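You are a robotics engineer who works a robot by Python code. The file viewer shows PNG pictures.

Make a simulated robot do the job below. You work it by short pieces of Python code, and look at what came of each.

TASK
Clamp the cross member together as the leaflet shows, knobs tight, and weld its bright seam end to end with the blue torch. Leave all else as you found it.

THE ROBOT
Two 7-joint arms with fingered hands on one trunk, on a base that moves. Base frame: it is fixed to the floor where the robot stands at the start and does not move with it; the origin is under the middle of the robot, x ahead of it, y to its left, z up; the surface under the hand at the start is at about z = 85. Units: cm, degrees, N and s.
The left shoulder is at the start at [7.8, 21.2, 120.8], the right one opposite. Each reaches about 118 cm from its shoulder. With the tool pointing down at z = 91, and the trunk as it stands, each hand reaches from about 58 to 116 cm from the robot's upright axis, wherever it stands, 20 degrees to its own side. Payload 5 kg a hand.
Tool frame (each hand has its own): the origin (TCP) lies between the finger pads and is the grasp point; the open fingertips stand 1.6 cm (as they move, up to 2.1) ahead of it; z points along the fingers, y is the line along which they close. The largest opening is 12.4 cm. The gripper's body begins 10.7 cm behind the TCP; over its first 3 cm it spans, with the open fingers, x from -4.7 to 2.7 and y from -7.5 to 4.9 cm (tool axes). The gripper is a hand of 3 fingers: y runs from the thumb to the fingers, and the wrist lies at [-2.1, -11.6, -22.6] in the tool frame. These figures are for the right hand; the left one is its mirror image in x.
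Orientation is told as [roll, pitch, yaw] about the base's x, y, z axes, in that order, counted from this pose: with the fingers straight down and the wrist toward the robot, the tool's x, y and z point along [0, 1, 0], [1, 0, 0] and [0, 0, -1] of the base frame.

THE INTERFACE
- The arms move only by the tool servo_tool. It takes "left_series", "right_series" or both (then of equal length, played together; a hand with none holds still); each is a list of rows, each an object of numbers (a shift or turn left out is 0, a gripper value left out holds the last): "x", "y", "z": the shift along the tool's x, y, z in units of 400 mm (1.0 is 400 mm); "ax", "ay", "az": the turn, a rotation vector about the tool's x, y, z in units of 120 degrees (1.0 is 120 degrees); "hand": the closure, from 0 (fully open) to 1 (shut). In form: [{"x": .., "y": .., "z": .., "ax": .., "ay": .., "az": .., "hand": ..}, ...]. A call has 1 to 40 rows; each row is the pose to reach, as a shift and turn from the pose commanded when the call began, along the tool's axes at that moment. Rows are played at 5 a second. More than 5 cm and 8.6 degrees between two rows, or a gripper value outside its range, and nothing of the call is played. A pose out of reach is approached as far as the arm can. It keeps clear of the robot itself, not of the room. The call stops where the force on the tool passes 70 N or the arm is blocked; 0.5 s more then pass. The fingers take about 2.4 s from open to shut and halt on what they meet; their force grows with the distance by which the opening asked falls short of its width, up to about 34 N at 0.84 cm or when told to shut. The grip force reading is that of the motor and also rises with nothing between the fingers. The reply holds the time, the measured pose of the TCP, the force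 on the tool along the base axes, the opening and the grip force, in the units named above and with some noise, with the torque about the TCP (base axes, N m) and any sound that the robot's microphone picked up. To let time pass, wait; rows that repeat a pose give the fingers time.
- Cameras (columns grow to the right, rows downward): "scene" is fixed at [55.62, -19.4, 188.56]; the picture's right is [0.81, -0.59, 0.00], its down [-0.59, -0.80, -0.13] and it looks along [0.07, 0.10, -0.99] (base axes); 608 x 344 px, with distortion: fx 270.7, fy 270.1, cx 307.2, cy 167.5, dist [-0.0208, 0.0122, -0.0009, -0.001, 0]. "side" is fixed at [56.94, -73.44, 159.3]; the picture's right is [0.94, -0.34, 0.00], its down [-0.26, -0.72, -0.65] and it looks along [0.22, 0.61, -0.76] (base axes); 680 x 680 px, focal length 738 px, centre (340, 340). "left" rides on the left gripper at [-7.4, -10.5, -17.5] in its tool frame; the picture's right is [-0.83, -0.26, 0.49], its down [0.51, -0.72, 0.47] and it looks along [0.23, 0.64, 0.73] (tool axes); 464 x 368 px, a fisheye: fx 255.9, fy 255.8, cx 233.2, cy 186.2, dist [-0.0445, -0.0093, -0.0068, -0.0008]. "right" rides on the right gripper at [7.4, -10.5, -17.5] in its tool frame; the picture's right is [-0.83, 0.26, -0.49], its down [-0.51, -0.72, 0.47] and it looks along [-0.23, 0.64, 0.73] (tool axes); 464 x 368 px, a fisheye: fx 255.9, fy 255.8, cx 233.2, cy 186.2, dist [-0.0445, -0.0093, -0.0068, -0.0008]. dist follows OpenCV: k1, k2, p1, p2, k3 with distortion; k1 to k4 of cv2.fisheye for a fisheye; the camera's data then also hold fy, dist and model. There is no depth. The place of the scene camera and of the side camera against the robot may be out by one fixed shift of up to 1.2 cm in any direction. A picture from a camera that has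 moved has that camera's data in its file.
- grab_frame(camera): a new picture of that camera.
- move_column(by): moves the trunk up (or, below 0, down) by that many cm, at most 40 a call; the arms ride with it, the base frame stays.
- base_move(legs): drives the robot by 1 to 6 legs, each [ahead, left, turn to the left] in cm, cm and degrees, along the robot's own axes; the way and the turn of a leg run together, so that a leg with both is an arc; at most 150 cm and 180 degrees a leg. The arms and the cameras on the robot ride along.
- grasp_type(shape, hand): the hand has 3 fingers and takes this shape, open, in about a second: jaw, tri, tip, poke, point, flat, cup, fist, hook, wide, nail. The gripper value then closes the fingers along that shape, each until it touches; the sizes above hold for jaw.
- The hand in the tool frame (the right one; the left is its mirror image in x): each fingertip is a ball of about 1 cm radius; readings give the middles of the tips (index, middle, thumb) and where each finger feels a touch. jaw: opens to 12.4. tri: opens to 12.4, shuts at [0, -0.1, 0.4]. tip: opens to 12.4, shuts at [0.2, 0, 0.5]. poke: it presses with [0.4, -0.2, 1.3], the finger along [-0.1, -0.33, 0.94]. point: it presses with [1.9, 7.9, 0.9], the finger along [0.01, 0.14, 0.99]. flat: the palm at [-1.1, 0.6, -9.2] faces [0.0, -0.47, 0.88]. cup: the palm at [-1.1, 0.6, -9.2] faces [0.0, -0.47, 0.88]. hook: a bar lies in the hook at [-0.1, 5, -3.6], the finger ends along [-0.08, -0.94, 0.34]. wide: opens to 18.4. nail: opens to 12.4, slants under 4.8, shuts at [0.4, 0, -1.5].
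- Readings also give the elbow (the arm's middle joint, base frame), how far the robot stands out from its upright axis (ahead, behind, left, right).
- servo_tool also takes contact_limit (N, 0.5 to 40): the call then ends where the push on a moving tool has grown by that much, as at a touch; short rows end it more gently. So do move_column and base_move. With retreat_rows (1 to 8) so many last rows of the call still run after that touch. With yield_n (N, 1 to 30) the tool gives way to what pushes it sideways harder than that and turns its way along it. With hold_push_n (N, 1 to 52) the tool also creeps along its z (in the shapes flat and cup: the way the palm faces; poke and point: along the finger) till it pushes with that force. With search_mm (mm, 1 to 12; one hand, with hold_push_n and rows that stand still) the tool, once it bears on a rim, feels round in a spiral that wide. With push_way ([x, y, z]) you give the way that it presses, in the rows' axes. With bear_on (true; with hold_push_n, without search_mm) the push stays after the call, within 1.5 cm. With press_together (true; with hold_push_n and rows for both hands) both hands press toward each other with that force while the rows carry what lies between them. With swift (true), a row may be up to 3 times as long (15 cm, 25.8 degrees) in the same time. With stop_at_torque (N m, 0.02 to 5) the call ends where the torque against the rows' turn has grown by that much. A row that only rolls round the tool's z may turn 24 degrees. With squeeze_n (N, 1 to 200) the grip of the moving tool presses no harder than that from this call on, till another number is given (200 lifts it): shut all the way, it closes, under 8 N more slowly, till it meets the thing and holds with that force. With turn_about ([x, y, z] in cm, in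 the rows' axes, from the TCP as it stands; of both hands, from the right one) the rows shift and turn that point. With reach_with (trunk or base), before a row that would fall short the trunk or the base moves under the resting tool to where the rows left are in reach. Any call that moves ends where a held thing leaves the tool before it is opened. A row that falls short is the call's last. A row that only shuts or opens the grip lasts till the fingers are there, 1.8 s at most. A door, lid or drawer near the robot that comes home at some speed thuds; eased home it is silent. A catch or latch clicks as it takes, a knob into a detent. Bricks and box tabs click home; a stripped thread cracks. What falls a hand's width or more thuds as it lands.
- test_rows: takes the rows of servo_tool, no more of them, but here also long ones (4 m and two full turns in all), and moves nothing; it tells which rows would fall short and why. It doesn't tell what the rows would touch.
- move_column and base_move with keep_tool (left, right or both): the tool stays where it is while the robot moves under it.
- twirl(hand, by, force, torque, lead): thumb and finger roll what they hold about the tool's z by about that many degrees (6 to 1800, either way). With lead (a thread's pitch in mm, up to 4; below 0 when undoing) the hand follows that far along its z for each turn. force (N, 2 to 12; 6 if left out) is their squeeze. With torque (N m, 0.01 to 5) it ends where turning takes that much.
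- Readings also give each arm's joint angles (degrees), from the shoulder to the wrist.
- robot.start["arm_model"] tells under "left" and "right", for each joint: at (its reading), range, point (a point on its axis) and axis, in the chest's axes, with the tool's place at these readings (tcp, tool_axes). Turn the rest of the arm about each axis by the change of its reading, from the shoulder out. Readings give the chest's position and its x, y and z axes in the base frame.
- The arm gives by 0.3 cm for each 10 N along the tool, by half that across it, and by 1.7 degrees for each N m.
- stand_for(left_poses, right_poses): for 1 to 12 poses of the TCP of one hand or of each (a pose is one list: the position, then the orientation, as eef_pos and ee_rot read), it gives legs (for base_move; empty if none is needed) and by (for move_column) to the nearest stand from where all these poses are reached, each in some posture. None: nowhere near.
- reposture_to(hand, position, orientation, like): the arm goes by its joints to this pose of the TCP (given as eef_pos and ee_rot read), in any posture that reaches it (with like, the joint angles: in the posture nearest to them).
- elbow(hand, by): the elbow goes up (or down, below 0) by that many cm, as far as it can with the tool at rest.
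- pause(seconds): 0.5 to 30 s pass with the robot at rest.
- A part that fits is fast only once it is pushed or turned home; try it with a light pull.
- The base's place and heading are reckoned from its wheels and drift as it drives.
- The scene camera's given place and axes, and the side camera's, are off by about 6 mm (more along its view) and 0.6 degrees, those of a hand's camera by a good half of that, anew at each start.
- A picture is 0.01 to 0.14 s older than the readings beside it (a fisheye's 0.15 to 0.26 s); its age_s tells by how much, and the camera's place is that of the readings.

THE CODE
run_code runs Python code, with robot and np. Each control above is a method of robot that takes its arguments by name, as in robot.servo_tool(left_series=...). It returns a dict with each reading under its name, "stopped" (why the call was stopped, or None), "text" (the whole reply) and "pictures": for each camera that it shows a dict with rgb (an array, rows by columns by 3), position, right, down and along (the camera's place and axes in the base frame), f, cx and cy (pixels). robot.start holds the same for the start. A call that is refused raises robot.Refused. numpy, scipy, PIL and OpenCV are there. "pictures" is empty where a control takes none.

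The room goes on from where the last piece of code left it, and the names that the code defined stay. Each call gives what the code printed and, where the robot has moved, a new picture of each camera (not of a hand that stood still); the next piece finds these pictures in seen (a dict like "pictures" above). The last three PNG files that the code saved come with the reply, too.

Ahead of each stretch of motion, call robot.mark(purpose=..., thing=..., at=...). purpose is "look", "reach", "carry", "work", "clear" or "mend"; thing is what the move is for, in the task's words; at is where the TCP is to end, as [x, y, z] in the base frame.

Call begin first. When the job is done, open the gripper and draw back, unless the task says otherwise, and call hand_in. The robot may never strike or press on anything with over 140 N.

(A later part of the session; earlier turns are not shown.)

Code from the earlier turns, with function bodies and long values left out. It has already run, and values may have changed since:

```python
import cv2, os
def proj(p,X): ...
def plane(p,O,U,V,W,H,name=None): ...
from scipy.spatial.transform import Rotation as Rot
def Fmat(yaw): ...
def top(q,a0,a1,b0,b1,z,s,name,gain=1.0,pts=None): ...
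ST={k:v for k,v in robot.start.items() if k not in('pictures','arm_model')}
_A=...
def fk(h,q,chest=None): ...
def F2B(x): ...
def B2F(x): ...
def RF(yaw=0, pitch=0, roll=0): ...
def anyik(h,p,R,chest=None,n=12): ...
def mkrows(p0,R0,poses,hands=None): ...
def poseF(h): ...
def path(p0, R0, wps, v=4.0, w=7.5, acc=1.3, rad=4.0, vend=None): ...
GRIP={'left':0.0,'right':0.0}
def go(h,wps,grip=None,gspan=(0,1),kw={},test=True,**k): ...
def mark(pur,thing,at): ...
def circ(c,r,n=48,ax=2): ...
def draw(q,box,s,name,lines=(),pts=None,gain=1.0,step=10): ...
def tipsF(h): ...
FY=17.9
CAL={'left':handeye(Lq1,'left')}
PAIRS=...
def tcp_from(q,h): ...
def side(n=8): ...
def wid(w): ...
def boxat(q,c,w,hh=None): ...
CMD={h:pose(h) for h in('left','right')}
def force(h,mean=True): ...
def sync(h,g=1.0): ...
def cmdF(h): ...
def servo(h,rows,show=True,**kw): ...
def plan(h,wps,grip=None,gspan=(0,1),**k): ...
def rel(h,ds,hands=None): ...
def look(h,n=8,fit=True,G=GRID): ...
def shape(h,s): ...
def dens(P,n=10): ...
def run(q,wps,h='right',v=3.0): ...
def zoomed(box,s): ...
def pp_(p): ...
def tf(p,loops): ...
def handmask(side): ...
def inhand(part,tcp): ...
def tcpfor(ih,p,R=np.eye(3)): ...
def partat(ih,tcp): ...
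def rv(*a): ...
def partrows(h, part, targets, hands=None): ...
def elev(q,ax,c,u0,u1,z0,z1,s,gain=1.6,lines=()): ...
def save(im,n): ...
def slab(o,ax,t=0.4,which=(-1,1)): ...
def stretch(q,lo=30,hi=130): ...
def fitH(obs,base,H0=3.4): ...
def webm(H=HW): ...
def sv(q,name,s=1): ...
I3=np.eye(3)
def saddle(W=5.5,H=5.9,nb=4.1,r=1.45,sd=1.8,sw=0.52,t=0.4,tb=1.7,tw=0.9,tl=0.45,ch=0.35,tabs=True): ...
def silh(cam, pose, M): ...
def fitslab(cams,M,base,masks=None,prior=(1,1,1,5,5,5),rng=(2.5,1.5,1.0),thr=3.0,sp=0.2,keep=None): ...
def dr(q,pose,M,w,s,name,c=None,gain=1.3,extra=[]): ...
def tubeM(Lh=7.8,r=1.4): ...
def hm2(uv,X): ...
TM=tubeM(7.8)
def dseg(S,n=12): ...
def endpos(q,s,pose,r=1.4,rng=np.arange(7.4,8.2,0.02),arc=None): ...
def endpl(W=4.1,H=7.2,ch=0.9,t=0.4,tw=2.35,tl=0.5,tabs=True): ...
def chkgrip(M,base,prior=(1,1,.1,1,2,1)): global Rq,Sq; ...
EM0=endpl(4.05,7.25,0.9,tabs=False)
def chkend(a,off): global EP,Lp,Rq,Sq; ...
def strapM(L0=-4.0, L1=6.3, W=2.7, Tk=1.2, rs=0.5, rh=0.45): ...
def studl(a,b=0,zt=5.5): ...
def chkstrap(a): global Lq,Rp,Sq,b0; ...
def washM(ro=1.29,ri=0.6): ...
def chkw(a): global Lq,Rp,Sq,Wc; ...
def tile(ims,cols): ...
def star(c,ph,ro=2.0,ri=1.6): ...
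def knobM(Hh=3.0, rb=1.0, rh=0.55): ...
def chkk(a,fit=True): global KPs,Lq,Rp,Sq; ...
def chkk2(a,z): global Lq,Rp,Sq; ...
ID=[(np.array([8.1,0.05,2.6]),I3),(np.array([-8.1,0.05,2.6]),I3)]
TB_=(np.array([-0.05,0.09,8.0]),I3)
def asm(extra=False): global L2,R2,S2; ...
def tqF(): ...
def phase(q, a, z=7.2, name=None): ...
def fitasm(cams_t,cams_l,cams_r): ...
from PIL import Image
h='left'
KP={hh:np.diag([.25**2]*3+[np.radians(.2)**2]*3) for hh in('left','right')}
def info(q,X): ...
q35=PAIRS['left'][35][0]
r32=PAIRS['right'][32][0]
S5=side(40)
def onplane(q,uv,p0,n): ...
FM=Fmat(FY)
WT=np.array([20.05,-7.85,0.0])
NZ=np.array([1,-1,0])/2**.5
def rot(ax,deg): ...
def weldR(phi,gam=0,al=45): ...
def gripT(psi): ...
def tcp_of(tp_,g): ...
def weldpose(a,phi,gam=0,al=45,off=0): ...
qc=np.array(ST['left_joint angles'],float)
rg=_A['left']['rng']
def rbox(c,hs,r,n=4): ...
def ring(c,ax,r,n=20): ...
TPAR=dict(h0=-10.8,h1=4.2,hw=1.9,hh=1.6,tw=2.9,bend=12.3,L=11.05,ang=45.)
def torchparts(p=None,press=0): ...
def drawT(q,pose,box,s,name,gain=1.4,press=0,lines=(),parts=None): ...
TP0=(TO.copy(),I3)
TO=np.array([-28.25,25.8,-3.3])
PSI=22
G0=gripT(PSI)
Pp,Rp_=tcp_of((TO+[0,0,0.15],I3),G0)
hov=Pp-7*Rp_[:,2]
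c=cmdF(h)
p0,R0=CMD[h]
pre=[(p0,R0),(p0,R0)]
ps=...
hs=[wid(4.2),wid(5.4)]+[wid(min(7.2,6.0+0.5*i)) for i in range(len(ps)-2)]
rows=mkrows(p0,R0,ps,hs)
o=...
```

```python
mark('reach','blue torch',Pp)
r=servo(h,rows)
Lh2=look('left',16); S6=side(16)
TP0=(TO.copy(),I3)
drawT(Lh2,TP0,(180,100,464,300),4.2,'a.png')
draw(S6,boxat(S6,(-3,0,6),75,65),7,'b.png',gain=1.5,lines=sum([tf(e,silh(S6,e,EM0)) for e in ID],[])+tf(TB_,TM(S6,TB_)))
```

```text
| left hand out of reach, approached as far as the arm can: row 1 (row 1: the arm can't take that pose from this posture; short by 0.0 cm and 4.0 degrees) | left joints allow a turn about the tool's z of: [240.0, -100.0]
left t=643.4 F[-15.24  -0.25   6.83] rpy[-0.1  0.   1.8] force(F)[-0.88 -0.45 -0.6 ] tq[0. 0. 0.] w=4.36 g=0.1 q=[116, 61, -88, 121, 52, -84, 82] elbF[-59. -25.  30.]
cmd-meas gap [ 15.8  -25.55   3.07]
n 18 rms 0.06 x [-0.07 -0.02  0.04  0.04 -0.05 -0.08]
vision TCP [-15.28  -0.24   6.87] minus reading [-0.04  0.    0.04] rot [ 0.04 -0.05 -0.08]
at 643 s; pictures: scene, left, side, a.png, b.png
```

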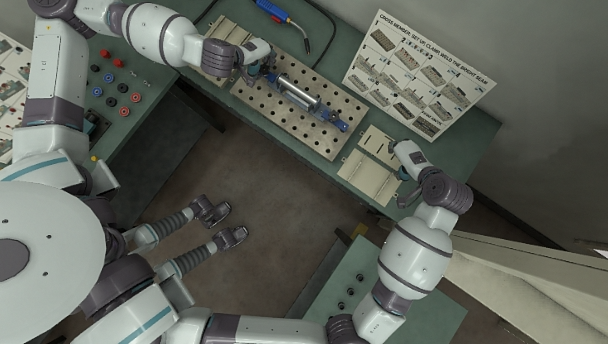

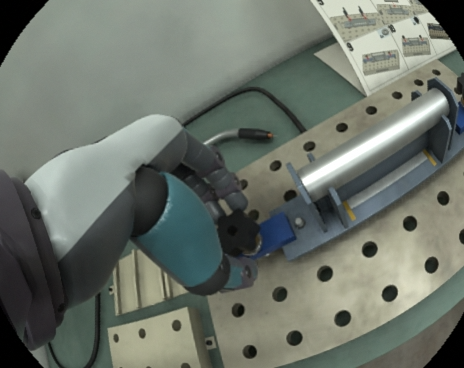

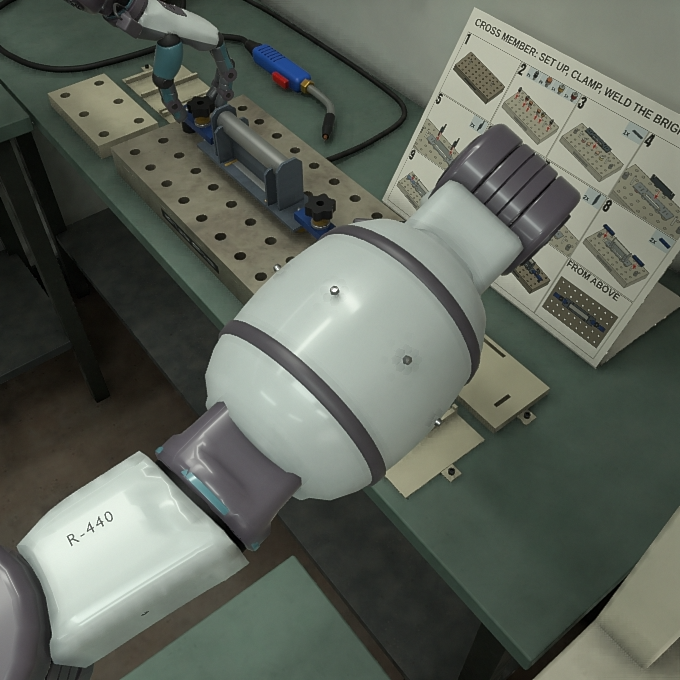

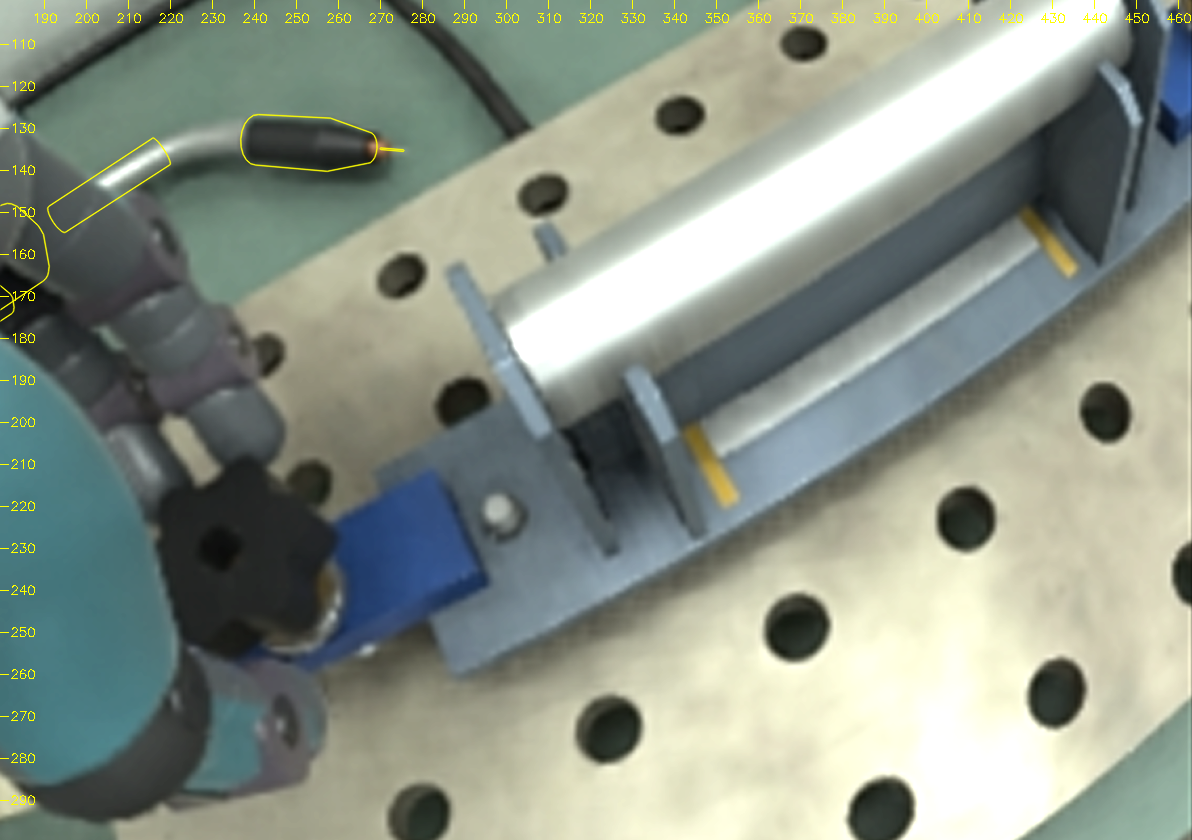

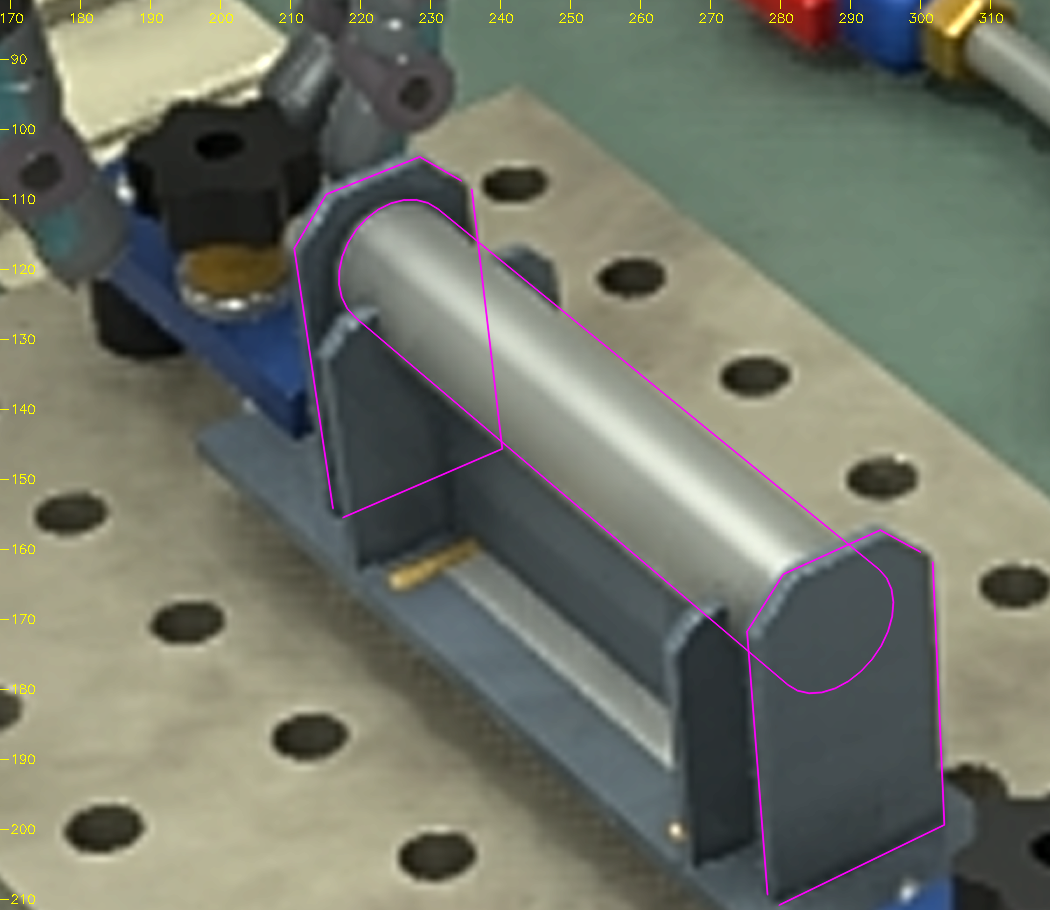

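```python
sync(h); GRIP[h]=wid(4.2); KP[h]=np.diag([.1**2]*3+[np.radians(.2)**2]*3)
c=cmdF(h); print(c, ST['left_fingertips'])
p0,R0=CMD[h]
ps=path(p0,R0,[(F2B((c[0]+0.2,c[1]+0.2,13)),R0),(F2B((-25,14,12)),FM@rot([0,1,0],-10)@np.diag([-1.,1,-1])),(F2B(hov),FM@Rp_)],v=4,w=7.5,acc=0.9,rad=4)
hs=[wid(min(7.2,5.0+0.6*i)) for i in range(len(ps))]
rows=mkrows(p0,R0,ps,hs); print(len(rows)); t=robot.test_rows(left_series=rows)['text']; print(t[:200])
assert 'every row is in reach' in t
r=servo(h,rows)
Lh2=look('left',16); S6=side(16)
drawT(Lh2,TP0,(180,100,464,300),4.2,'a.png')
```

```text
[-15.24  -0.25   6.83] [[-1.31, 3.08, 0.48], [1.22, 3.11, 0.37], [-0.05, -3.19, 0.29]]
14
every row is in reach
left fingertips at the last pose, as now bent (base frame): [[94.0, 49.3, 94.0], [93.3, 51.5, 93.1], [87.6, 48.6, 93.7]]
  | left joints allow a turn about the tool's z of: [80.0, -120.0]
left t=646.6 F[-30.93  25.66   3.85] rpy[-21.8  -0.1  -0.1] force(F)[ 0.   -0.32 -0.6 ] tq[ 0.06 -0.03  0.01] w=6.87 g=0.1 q=[106, 62, -79, 75, 81, -45, 39] elbF[-60. -26.  26.]
cmd-meas gap [0.11 0.36 0.09]
n 3 rms 0.0 x [ 0.19 -0.05  0.12 -0.03 -0.1   0.  ]
vision TCP [-30.71  25.6    3.96] minus reading [ 0.22 -0.07  0.11] rot [-0.03 -0.1   0.  ]
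at 647 s; pictures: scene, left, side, a.png
```

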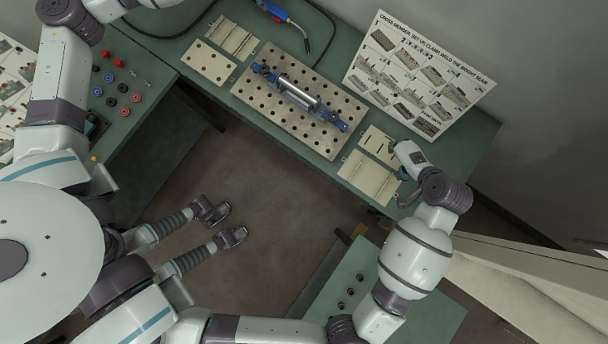

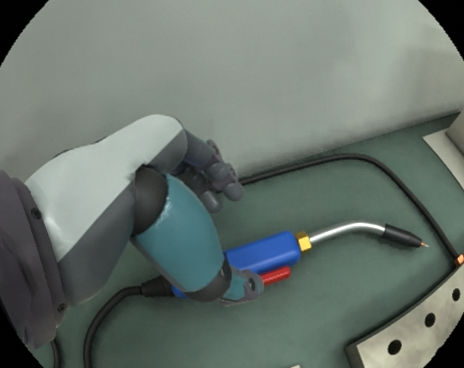

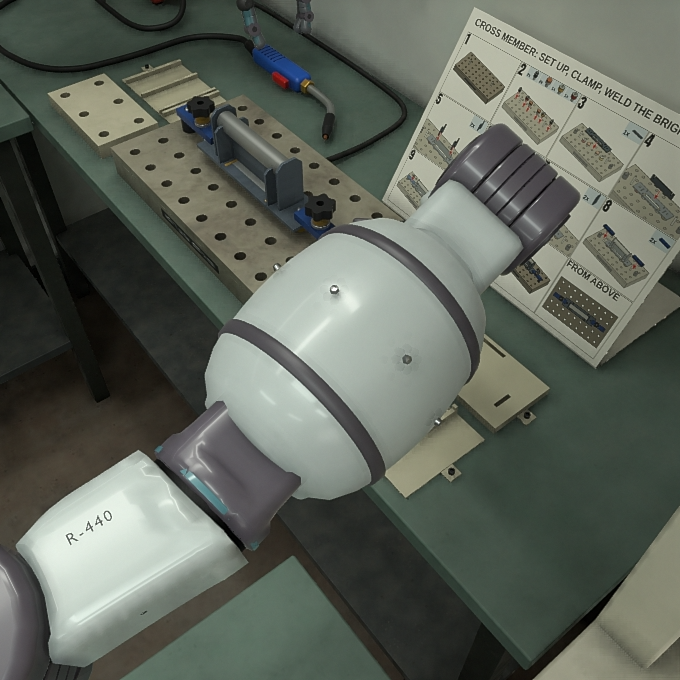

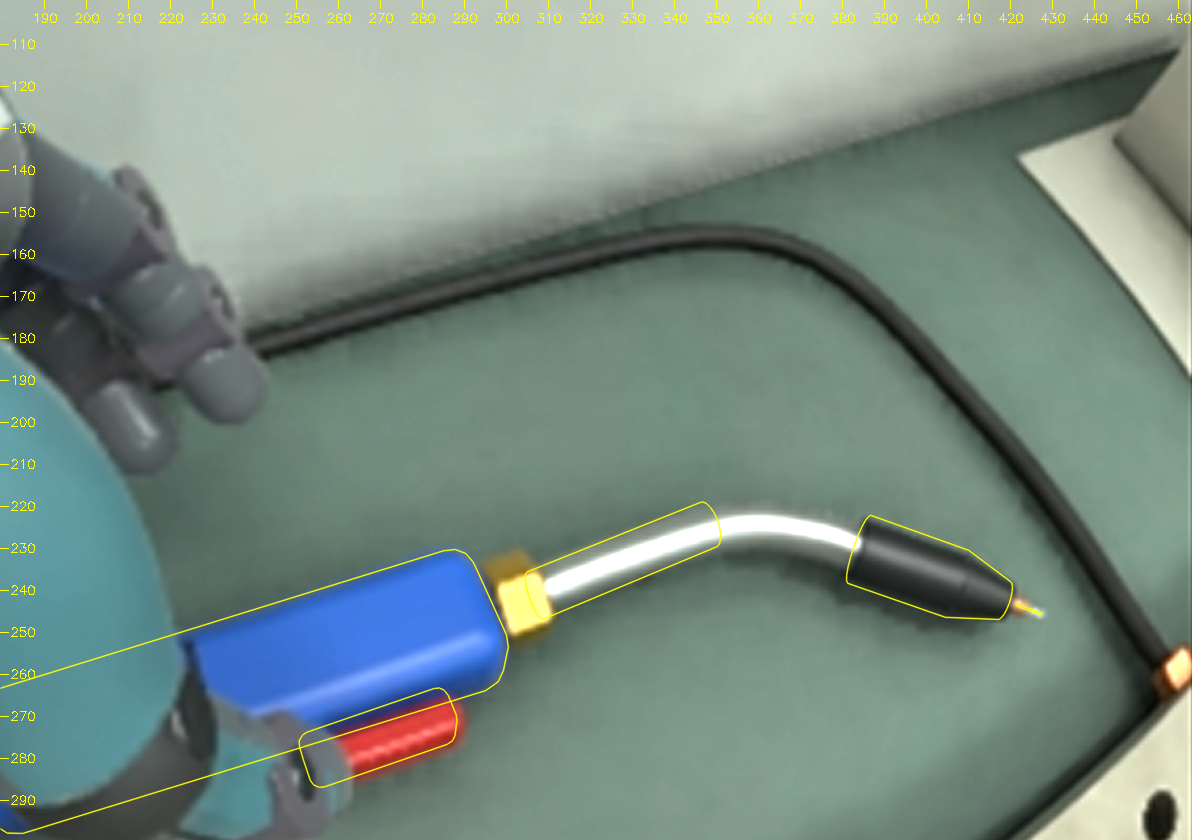

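```python
PAIRS['left'].pop()
TPAR.update(tw=3.05)
qr0=np.array(ST['right_joint angles'],float); print(poseF('right')[0],cmdF('right'))
wps=[((20,-0.7,12),RF(27)),((15,0,11.5),RF(25)),((15,0,9.4),RF(25))]
o=run(qr0,wps+[((15,0,7),RF(25)),((15,0,7),RF(-20))],h='right'); print(np.round(o[::3]),np.round(o[-1]))
rows=plan('right',wps,wid(5.6),(0,0.7),v=4,w=7.5,acc=1.0); print(len(rows),robot.test_rows(right_series=rows)['text'][:300])
```

```text
[39.94 -3.22 12.23] [40.02 -3.11 12.15]
[[110.  48. -71.  80. 102. -69. -34.   0.  53. -53.  27.]
 [112.  45. -75.  90.  92. -63. -12.   0.  52. -51.  27.]
 [114.  41. -78.  96.  80. -62.  11.   0.  50. -47.  28.]
 [112.  37. -81.  97.  74. -60.  19.   0.  48. -45.  27.]
 [112.  37. -82. 100.  64. -64.  37.   0.  48. -45.  27.]
 [113.  35. -83. 102.  56. -71.  55.   0.  47. -44.  27.]
 [113.  33. -84. 102.  51. -80.  70.   0.  46. -42.  27.]] [113.  32. -84. 102.  50. -82.  73.   0.  45. -42.  27.]
11 every row is in reach
right fingertips at the last pose, as now bent (base frame): [[83.4, 1.1, 98.9], [81.1, -2.7, 105.1], [77.7, -4.1, 99.1]]
at 647 s; pictures: scene, side
```

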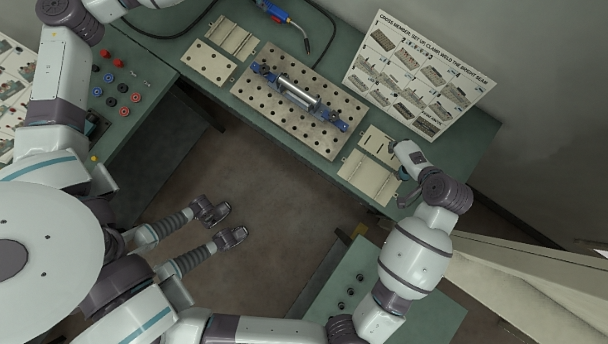

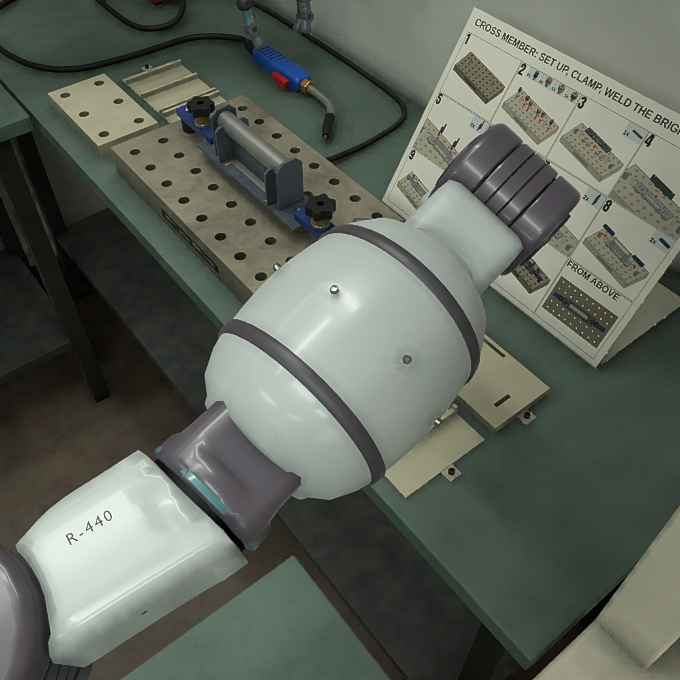

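```python
mark('reach','knob',(15,0,6.95))
shape('right','tri')
wps=[((20,-0.7,12),RF(21)),((15,0,11.5),RF(18)),((15,0,9.4),RF(18))]
r=go('right',wps,grip=wid(5.6),gspan=(0,0.85),v=4,w=7.5,acc=1.0)
Rq=look('right',12); tp=tcp_from(Rq,'right'); print(tp[1].T@(np.array([15,0,7.3])-tp[0]),ST['right_fingertips'])
phase(Rq,15,7.28,'b.png')
```

```text
right t=647.5 F[39.95 -3.2  12.2 ] rpy[ 0.1 -0.2 48. ] force(F)[ 0.63  0.01 -0.1 ] tq[ 0.   -0.02 -0.02] w=11.25 g=0.0 q=[110, 48, -70, 76, 105, -72, -41] elbF[ 53. -53.  27.]
[[1.22, 6.98, 0.41], [-1.32, 6.57, 0.49], [-0.03, -7.25, 0.16]]
  | right joints allow a turn about the tool's z of: [160.0, -180.0]
right t=650.7 F[14.93  0.03  9.51] rpy[ 0.1  0.1 18.2] force(F)[ 0.7  -0.12 -0.2 ] tq[-0.04 -0.01 -0.01] w=5.47 g=0.0 q=[113, 36, -80, 98, 69, -64, 28] elbF[ 48. -45.  27.]
n 23 rms 0.08 x [-0.11  0.12  0.18 -0.04 -0.27  0.07]
vision TCP [14.89  0.15  9.69] minus reading [-0.04  0.12  0.18] rot [-0.04 -0.27  0.07]
[-0.05 -0.17  2.4 ] [[1.22, 3.69, 0.56], [-1.1, 3.56, 0.51], [0.0, -3.86, 0.36]]
at 651 s; pictures: scene, right, side, b.png
```

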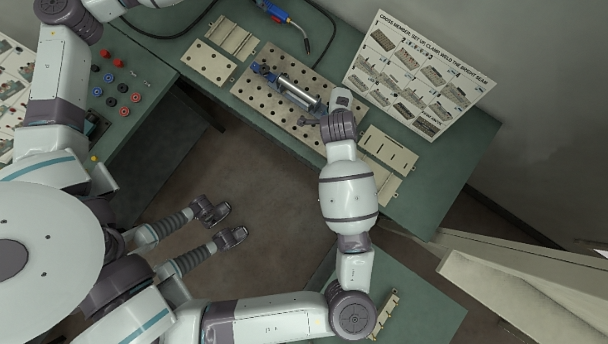

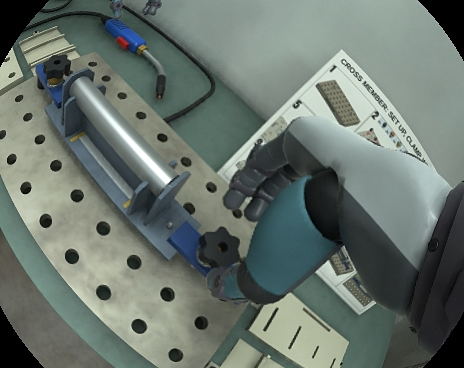

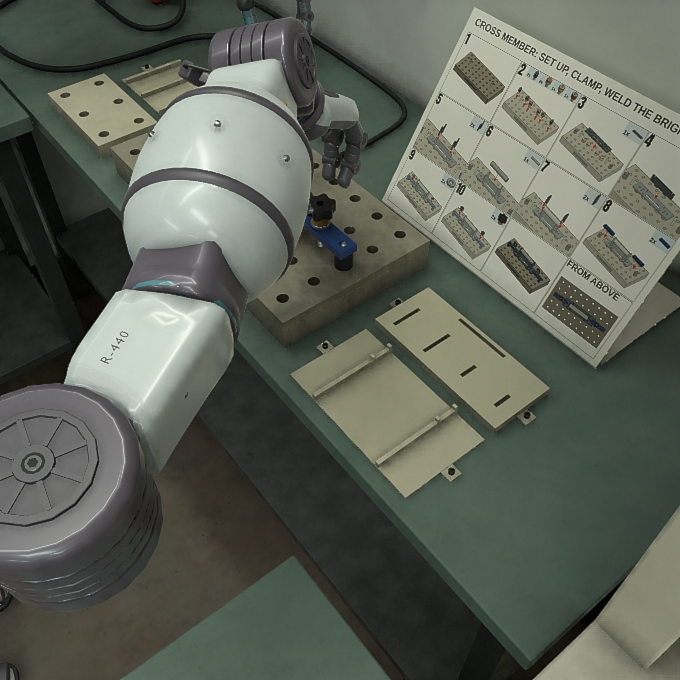

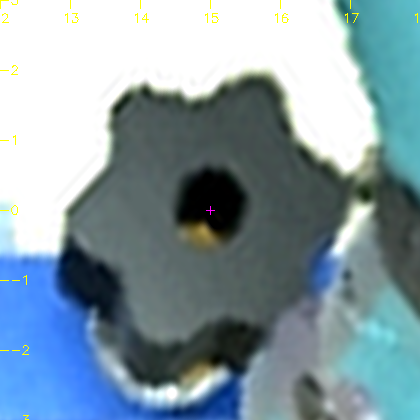

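```python
d=np.array([15,0,0])-tp[1]@np.array([0.0,0.08,0])-tp[0]; d[2]=7.0-tp[0][2]; print(d)
rows=rel('right',[d*u for u in(0.2,0.5,0.8,0.95,1)],[wid(w) for w in(5.3,5.1,4.9,4.7,4.5)])
r=servo('right',rows)
Rq=look('right',12); tp=tcp_from(Rq,'right'); e=tp[1].T@(np.array([15,0,7.3])-tp[0]); print(e,ST['right_fingertips'])
```

```text
[ 0.14 -0.23 -2.69]
  | right joints allow a turn about the tool's z of: [170.0, -180.0]
right t=652.1 F[14.97 -0.23  6.71] rpy[ 0.1  0.  18.2] force(F)[-0.35  0.22 -0.5 ] tq[-0.03  0.01  0.01] w=4.63 g=0.0 q=[111, 37, -81, 99, 68, -61, 29] elbF[ 48. -45.  26.]
n 20 rms 0.09 x [-0.07  0.18  0.13 -0.02 -0.31  0.13]
vision TCP [14.96 -0.05  6.86] minus reading [-0.    0.19  0.15] rot [-0.02 -0.31  0.13]
[-0.05  0.03 -0.44] [[1.21, 3.17, 0.43], [-1.24, 3.13, 0.43], [0.07, -3.36, 0.28]]
at 652 s; pictures: scene, right, side
```

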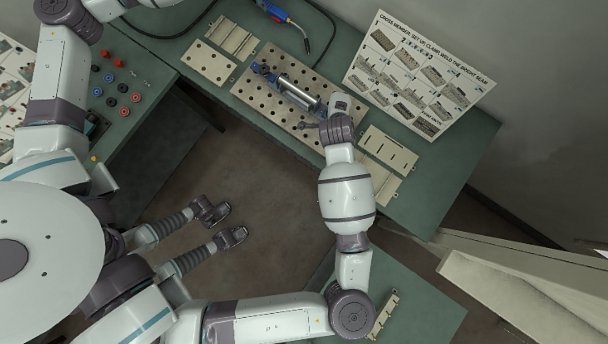

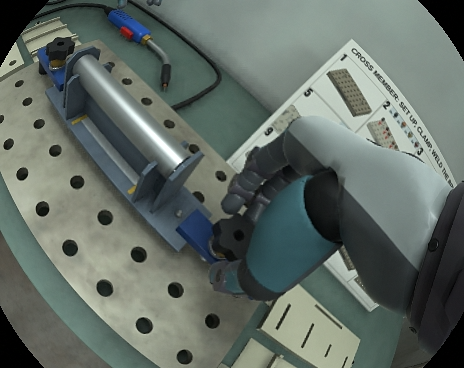

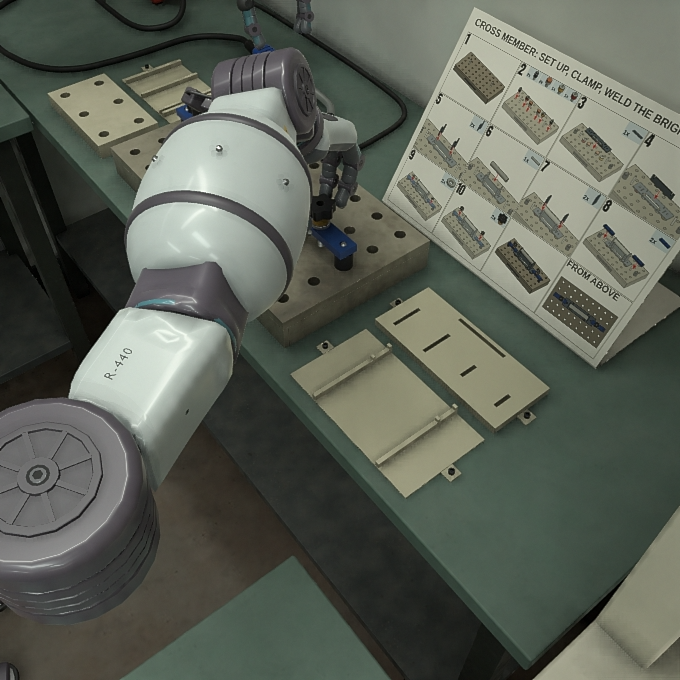

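```python
mark('work','knob',(15,0,6.9))
r=servo('right',[{'hand':1.0},{'hand':1.0}],squeeze_n=200)
rows=[{'az':k*3/120} for k in range(1,14)]
r=servo('right',rows,stop_at_torque=1.0)
print(force('right'),FM.T@np.array(ST['right_ft_torque']),ST['right_touch'],ST['right_fingertips'])
Rq=look('right',12); phase(Rq,15,7.28,'b.png')
```

```text
| left_mean force: [0.19, -0.2, 0.0] | right_mean force: [0.47, 0.15, 0.05] | right_touch: [[0.95, 1.97, 0.6], [-1.0, 1.9, 0.45], [0.14, -1.97, 0.3]] | right joints allow a turn about the tool's z of: [170.0, -180.0]
right t=653.4 F[14.99 -0.23  6.7 ] rpy[ 0.1  0.  18.2] force(F)[0.   0.49 0.05] tq[0.02 0.04 0.01] w=3.2 g=31.0 q=[111, 37, -81, 99, 68, -61, 28] elbF[ 48. -45.  26.]
  | right_touch: [[1.01, 1.73, 0.44], [-0.99, 2.15, 0.47], [0.1, -1.67, 0.26]] | right joints allow a turn about the tool's z of: [120.0, -220.0]
right t=658.7 F[14.52 -0.09  6.66] rpy[  0.4  -0.2 -19.3] force(F)[-7.11  2.72  0.6 ] tq[0.04 0.06 0.77] w=2.81 g=34.1 q=[113, 32, -83, 102, 50, -82, 72] elbF[ 45. -42.  26.]
cmd-meas gap [-0.38  0.09 -0.09]
[0.4 7.6 0.6] [0.04 0.06 0.77] [[1.01, 1.73, 0.44], [-0.99, 2.15, 0.47], [0.1, -1.67, 0.26]] [[1.39, 2.15, 0.38], [-1.39, 2.74, 0.56], [0.19, -2.51, 0.3]]
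n 18 rms 0.09 x [ 0.12  0.    0.05 -0.4  -0.45  1.05]
vision TCP [14.64 -0.02  6.74] minus reading [0.12 0.07 0.08] rot [-0.4  -0.45  1.05]
at 659 s; pictures: scene, right, side, b.png
```

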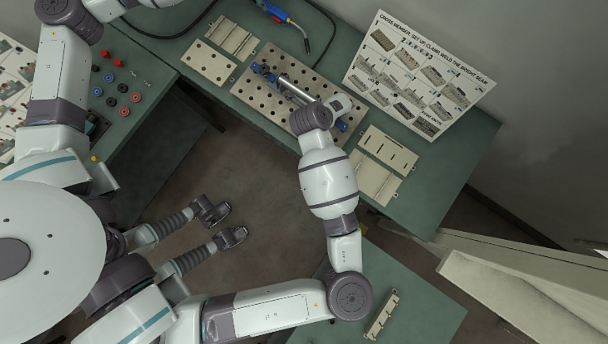

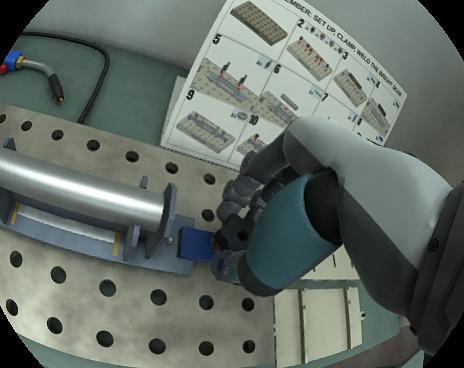

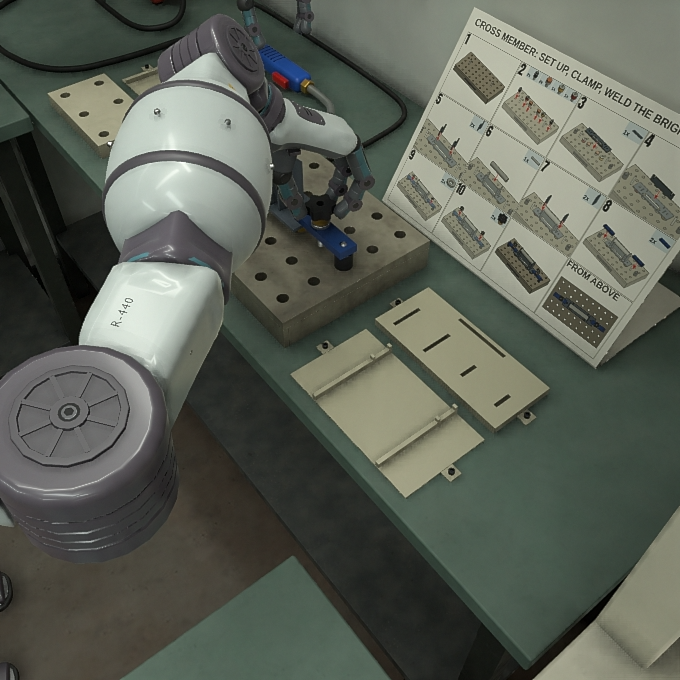

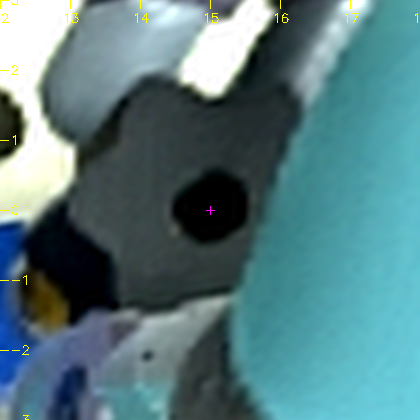

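```python
qr0=np.array(ST['right_joint angles'],float); SC=np.array(S6['position']); print(SC)
def segd(a,b,c,d):
    s=np.linspace(0,1,40)[:,None]; P=a+(b-a)*s; Q=c+(d-c)*s
    return np.linalg.norm(P[:,None]-Q[None],axis=2).min()
def camat(hh,p,Rf):
    t,M=CAL[hh]; q=dict(PAIRS[hh][-1][0]); q['position']=p+Rf@t; q['right'],q['down'],q['along']=(Rf@M).T; return q
for P,R in [((10,-18,4),RF(0)),((12,-16,5),RF(-10)),((14,-18,3),RF(0)),((14,-15,6),RF(0,-20)),((14,-16,6),RF(0,20)),((16,-17,5),RF(10,-25)),((14,-18,8),RF(0,-35)),((18,-18,8),RF(10,-40))]:
    P=np.array(P,float); o=run(qr0,[((15,0,12),RF(-20)),((15,-10,11),R),(P,R)],h='right'); q=o[-1,:7]
    pts=np.array([B2F(x) for x in fk('right',q)[2]]); c=camat('right',P,FM.T@R)
    cl=min(segd(pts[3],pts[5],np.array([a,0,2.6]),SC) for a in(-5,0,5)); cl2=min(segd(P,pts[5],np.array([a,0,2.6]),SC) for a in(-5,0,5))
    print(P,'q',np.round(o[-1]),'wrist',np.round(pts[5]),'cam',np.round(c['position']),'px',np.round(proj(c,np.array([[-5,0,2.6],[5,0,2.6],[0,-8,22]]))).ravel(),'clear %.0f %.0f'%(cl,cl2))
```

```text
[ 76.21 -44.87  68.9 ]
[ 10. -18.   4.] q [109.  44. -84. 130.  49. -80.  69.   0.  51. -50.  24.] wrist [ 12. -30.  27.] cam [  3. -29.  22.] px [170.  68. 233. 106. 278. -38.] clear 17 13
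[ 12. -16.   5.] q [110.  43. -84. 127.  48. -85.  76.   0.  51. -49.  25.] wrist [ 12. -28.  28.] cam [  3. -25.  23.] px [120.  75. 190. 106. 217. -52.] clear 16 11
[ 14. -18.   3.] q [107.  49. -84. 129.  49. -76.  65.   0.  53. -54.  24.] wrist [ 16. -30.  26.] cam [  7. -29.  21.] px [149.  50. 211.  85. 239. -66.] clear 16 13
[ 14. -15.   6.] q [105.  52. -85. 134.  25. -69.  74.   0.  54. -56.  23.] wrist [ 16. -34.  23.] cam [  7. -31.  19.] px [115. 109. 174. 144. 208. -14.] clear 19 11
[ 14. -16.   6.] q [112.  41. -81. 114.  73. -87.  55.   0.  50. -47.  26.] wrist [ 16. -19.  31.] cam [  7. -20.  26.] px [148.  38. 216.  76. 187. -70.] clear 8 6
[ 16. -17.   5.] q [ 99.  60. -83. 136.  21. -53.  67.   0.  57. -63.  22.] wrist [ 22. -36.  21.] cam [ 12. -35.  17.] px [135. 108. 185. 143. 216.  -2.] clear 21 13
[ 14. -18.   8.] q [ 99.  56. -87. 142.   2. -68.  83.   0.  56. -60.  21.] wrist [ 16. -40.  20.] cam [  7. -37.  16.] px [105. 142. 157. 175. 193.  33.] clear 26 12
[ 18. -18.   8.] q [ 93.  67. -82. 139.  -4. -45.  81.   0.  58. -69.  21.] wrist [ 24. -41.  18.] cam [ 14. -38.  15.] px [105. 147. 151. 179. 178.  41.] clear 26 12
at 659 s; pictures: none, as the robot has not moved
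```

```python
mark('clear','knob',(16,-14,7.5))
r=servo('right',[{'hand':wid(5.2)}])
print(r['text'][-300:])
sync('right'); KP['right']=np.diag([.1**2]*3+[np.radians(.2)**2]*3)
c=cmdF('right'); R0=CMD['right'][1]
wps=[((15.1,0,11.8),R0),((16,-9,11.5),RF(-8,-10)),((16,-14,7.5),RF(0,-18))]
r=go('right',wps,v=3.5,w=7,acc=0.9,rad=3)
Rv=look('right',16); S6=side(16)
L=sum([tf(e,silh(Rv,e,EM0)) for e in ID],[])+tf(TB_,TM(Rv,TB_))+[np.array([[a,-0.2,2.6] for a in np.linspace(-5,5,3)])]
draw(Rv,boxat(Rv,(0,0,5),95,65),6,'a.png',gain=1.5,lines=L)
```

```text
| left_mean force: [-0.01, -0.06, -0.01] | right_mean force: [1.51, 2.4, -0.44] | right joints allow a turn about the tool's z of: [120.0, -220.0]
right t=660.8 F[14.56 -0.12  6.65] rpy[  0.2  -0.3 -19.6] force(F)[-1.82  2.17 -0.44] tq[-0.02  0.02 -0.05] w=5.21 g=0.1 q=[113, 32, -83, 102, 50, -82, 73] elbF[ 46. -42.  26.]
cmd-meas gap [-0.37  0.06 -0.06]
ints allow a turn about the tool's z of: [120.0, -220.0]
trunk travel left (down, up): [-40.3, 16.1]
robot x, y, heading: [0.26, -0.07, -0.3]
stands out: [98.4, 27.0, 69.8, 51.3]
chest position: [5.99, -0.04, 121.76]
chest axes: [[0.8702, 0.0, -0.4927], [0.0, 1.0, 0.0001], [0.4927, -0.0001, 0.8702]]
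  | right joints allow a turn about the tool's z of: [100.0, -240.0]
right t=663.3 F[ 15.86 -14.22   7.55] rpy[ -0.1 -17.7  -1.1] force(F)[-0.22 -0.35 -0.4 ] tq[ 0.01 -0.03  0.01] w=5.18 g=0.1 q=[107, 52, -84, 132, 31, -69, 72] elbF[ 55. -56.  24.]
n 17 rms 0.07 x [-0.02  0.32  0.15 -0.48 -0.16 -0.3 ]
vision TCP [ 15.96 -14.05   7.6 ] minus reading [0.09 0.17 0.05] rot [-0.48 -0.16 -0.3 ]
at 663 s; pictures: scene, right, side, a.png
```

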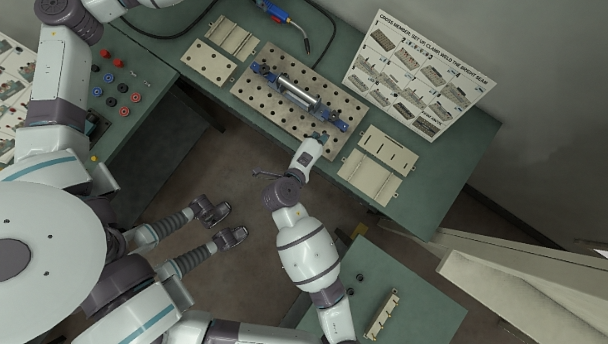

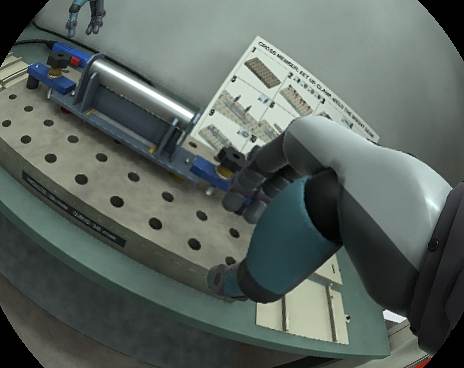

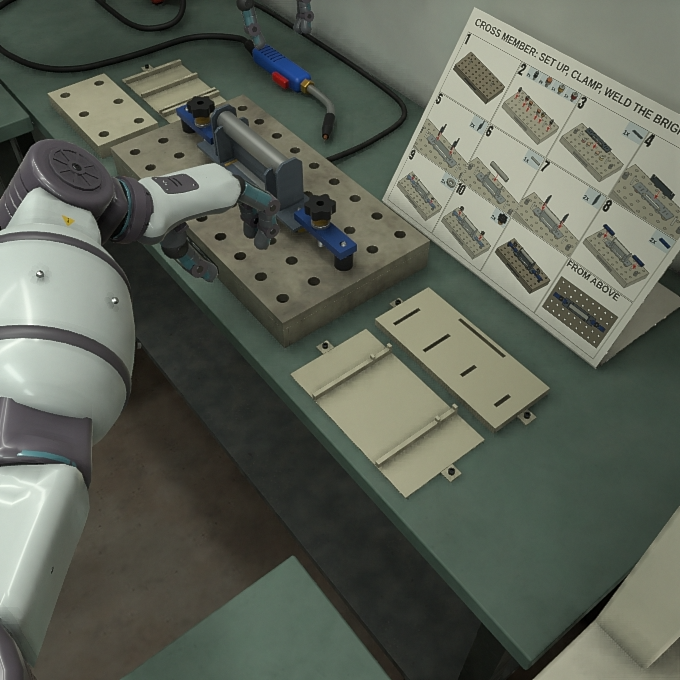

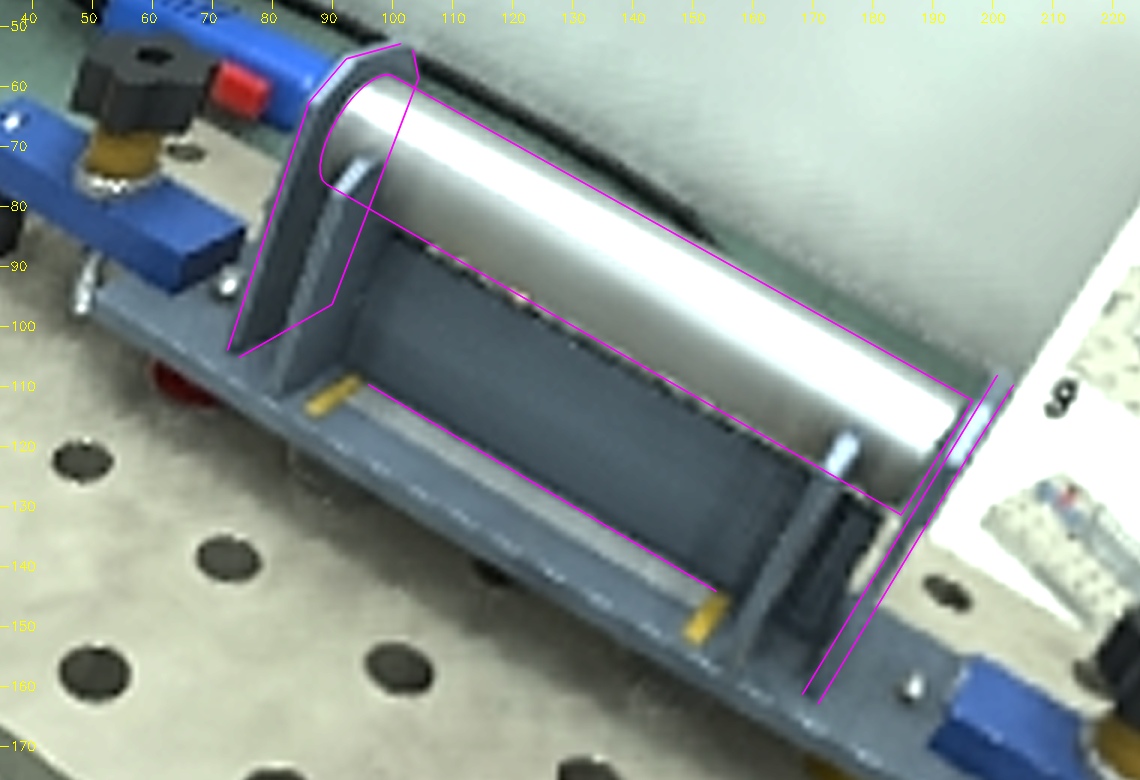

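```python
im=plane(Rv,np.array([-10,-12.5,-1.]),np.array([20,0,0]),np.array([0,0,-3.5]),1200,210)
im=np.clip(im.astype(float)*2,0,255).astype(np.uint8)
a_=top(Rv,-7.5,7.5,-3.5,1.5,2.6,80,None,gain=1.5,pts=[(-5,-0.2,0),(5,-0.2,0),(0,-0.2,0)])
b_=top(Lh2 if False else PAIRS['left'][-1][0],-7.5,7.5,-3.5,1.5,2.6,80,None,gain=1.3,pts=[(-5,-0.2,0),(5,-0.2,0),(0,-0.2,0)])
Image.fromarray(np.vstack([im,a_,b_])).save('a.png'); print(PAIRS['left'][-1][0]['position'])
```

```text
[ -7.66 -10.82  24.81]
at 663 s; pictures: a.png
```

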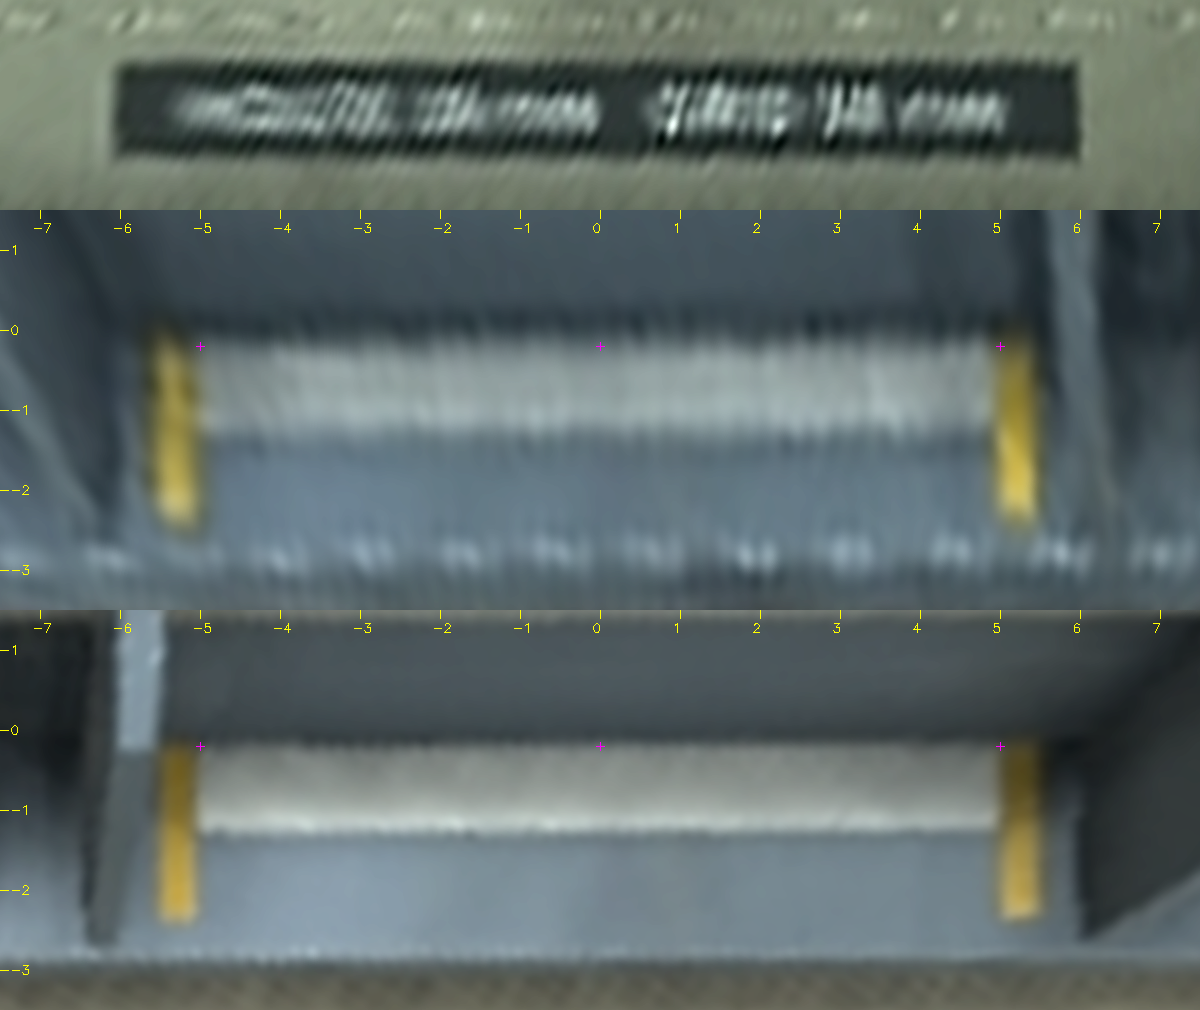

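```python
h='left'
mark('reach','blue torch',(-28.35,25.2,-2.7))
d=np.array([-28.32,25.2,-2.68])-np.array([-30.71,25.6,3.96])
us=[0.1,0.3,0.55,0.78,0.92,1.0]
rows=rel(h,[d*u+np.array([0,-0.4*min(1-u,u*2),0]) for u in us],[wid(w) for w in(7.2,7.2,7.0,6.8,6.5,6.3)])
r=servo(h,rows,contact_limit=6)
print(tipsF(h),ST.get('left_touch'))
Lt=look('left',16,False); S7=side(16)
drawT(Lt,TP0,(180,130,464,310),4.2,'a.png')
drawT(S7,TP0,(235,5,345,150),7,'b.png',lines=[circ(t,0.95) for t in tipsF(h)])
```

```text
| left joints allow a turn about the tool's z of: [80.0, -120.0]
left t=666.5 F[-28.25  25.07  -2.8 ] rpy[-21.8  -0.2   0. ] force(F)[-0.38  0.12 -0.5 ] tq[0.   0.01 0.01] w=6.38 g=0.1 q=[103, 60, -82, 75, 77, -40, 44] elbF[-59. -25.  24.]
cmd-meas gap [ 0.3  -0.17 -0.01]
[[-26.94  29.24  -2.8 ]
 [-29.3   29.31  -3.77]
 [-28.16  20.76  -3.1 ]] [[-1.0, 2.02, 0.5], [0.99, 1.73, 0.28], [-0.36, -1.78, 0.37]]
at 667 s; pictures: scene, left, side, a.png, b.png
```

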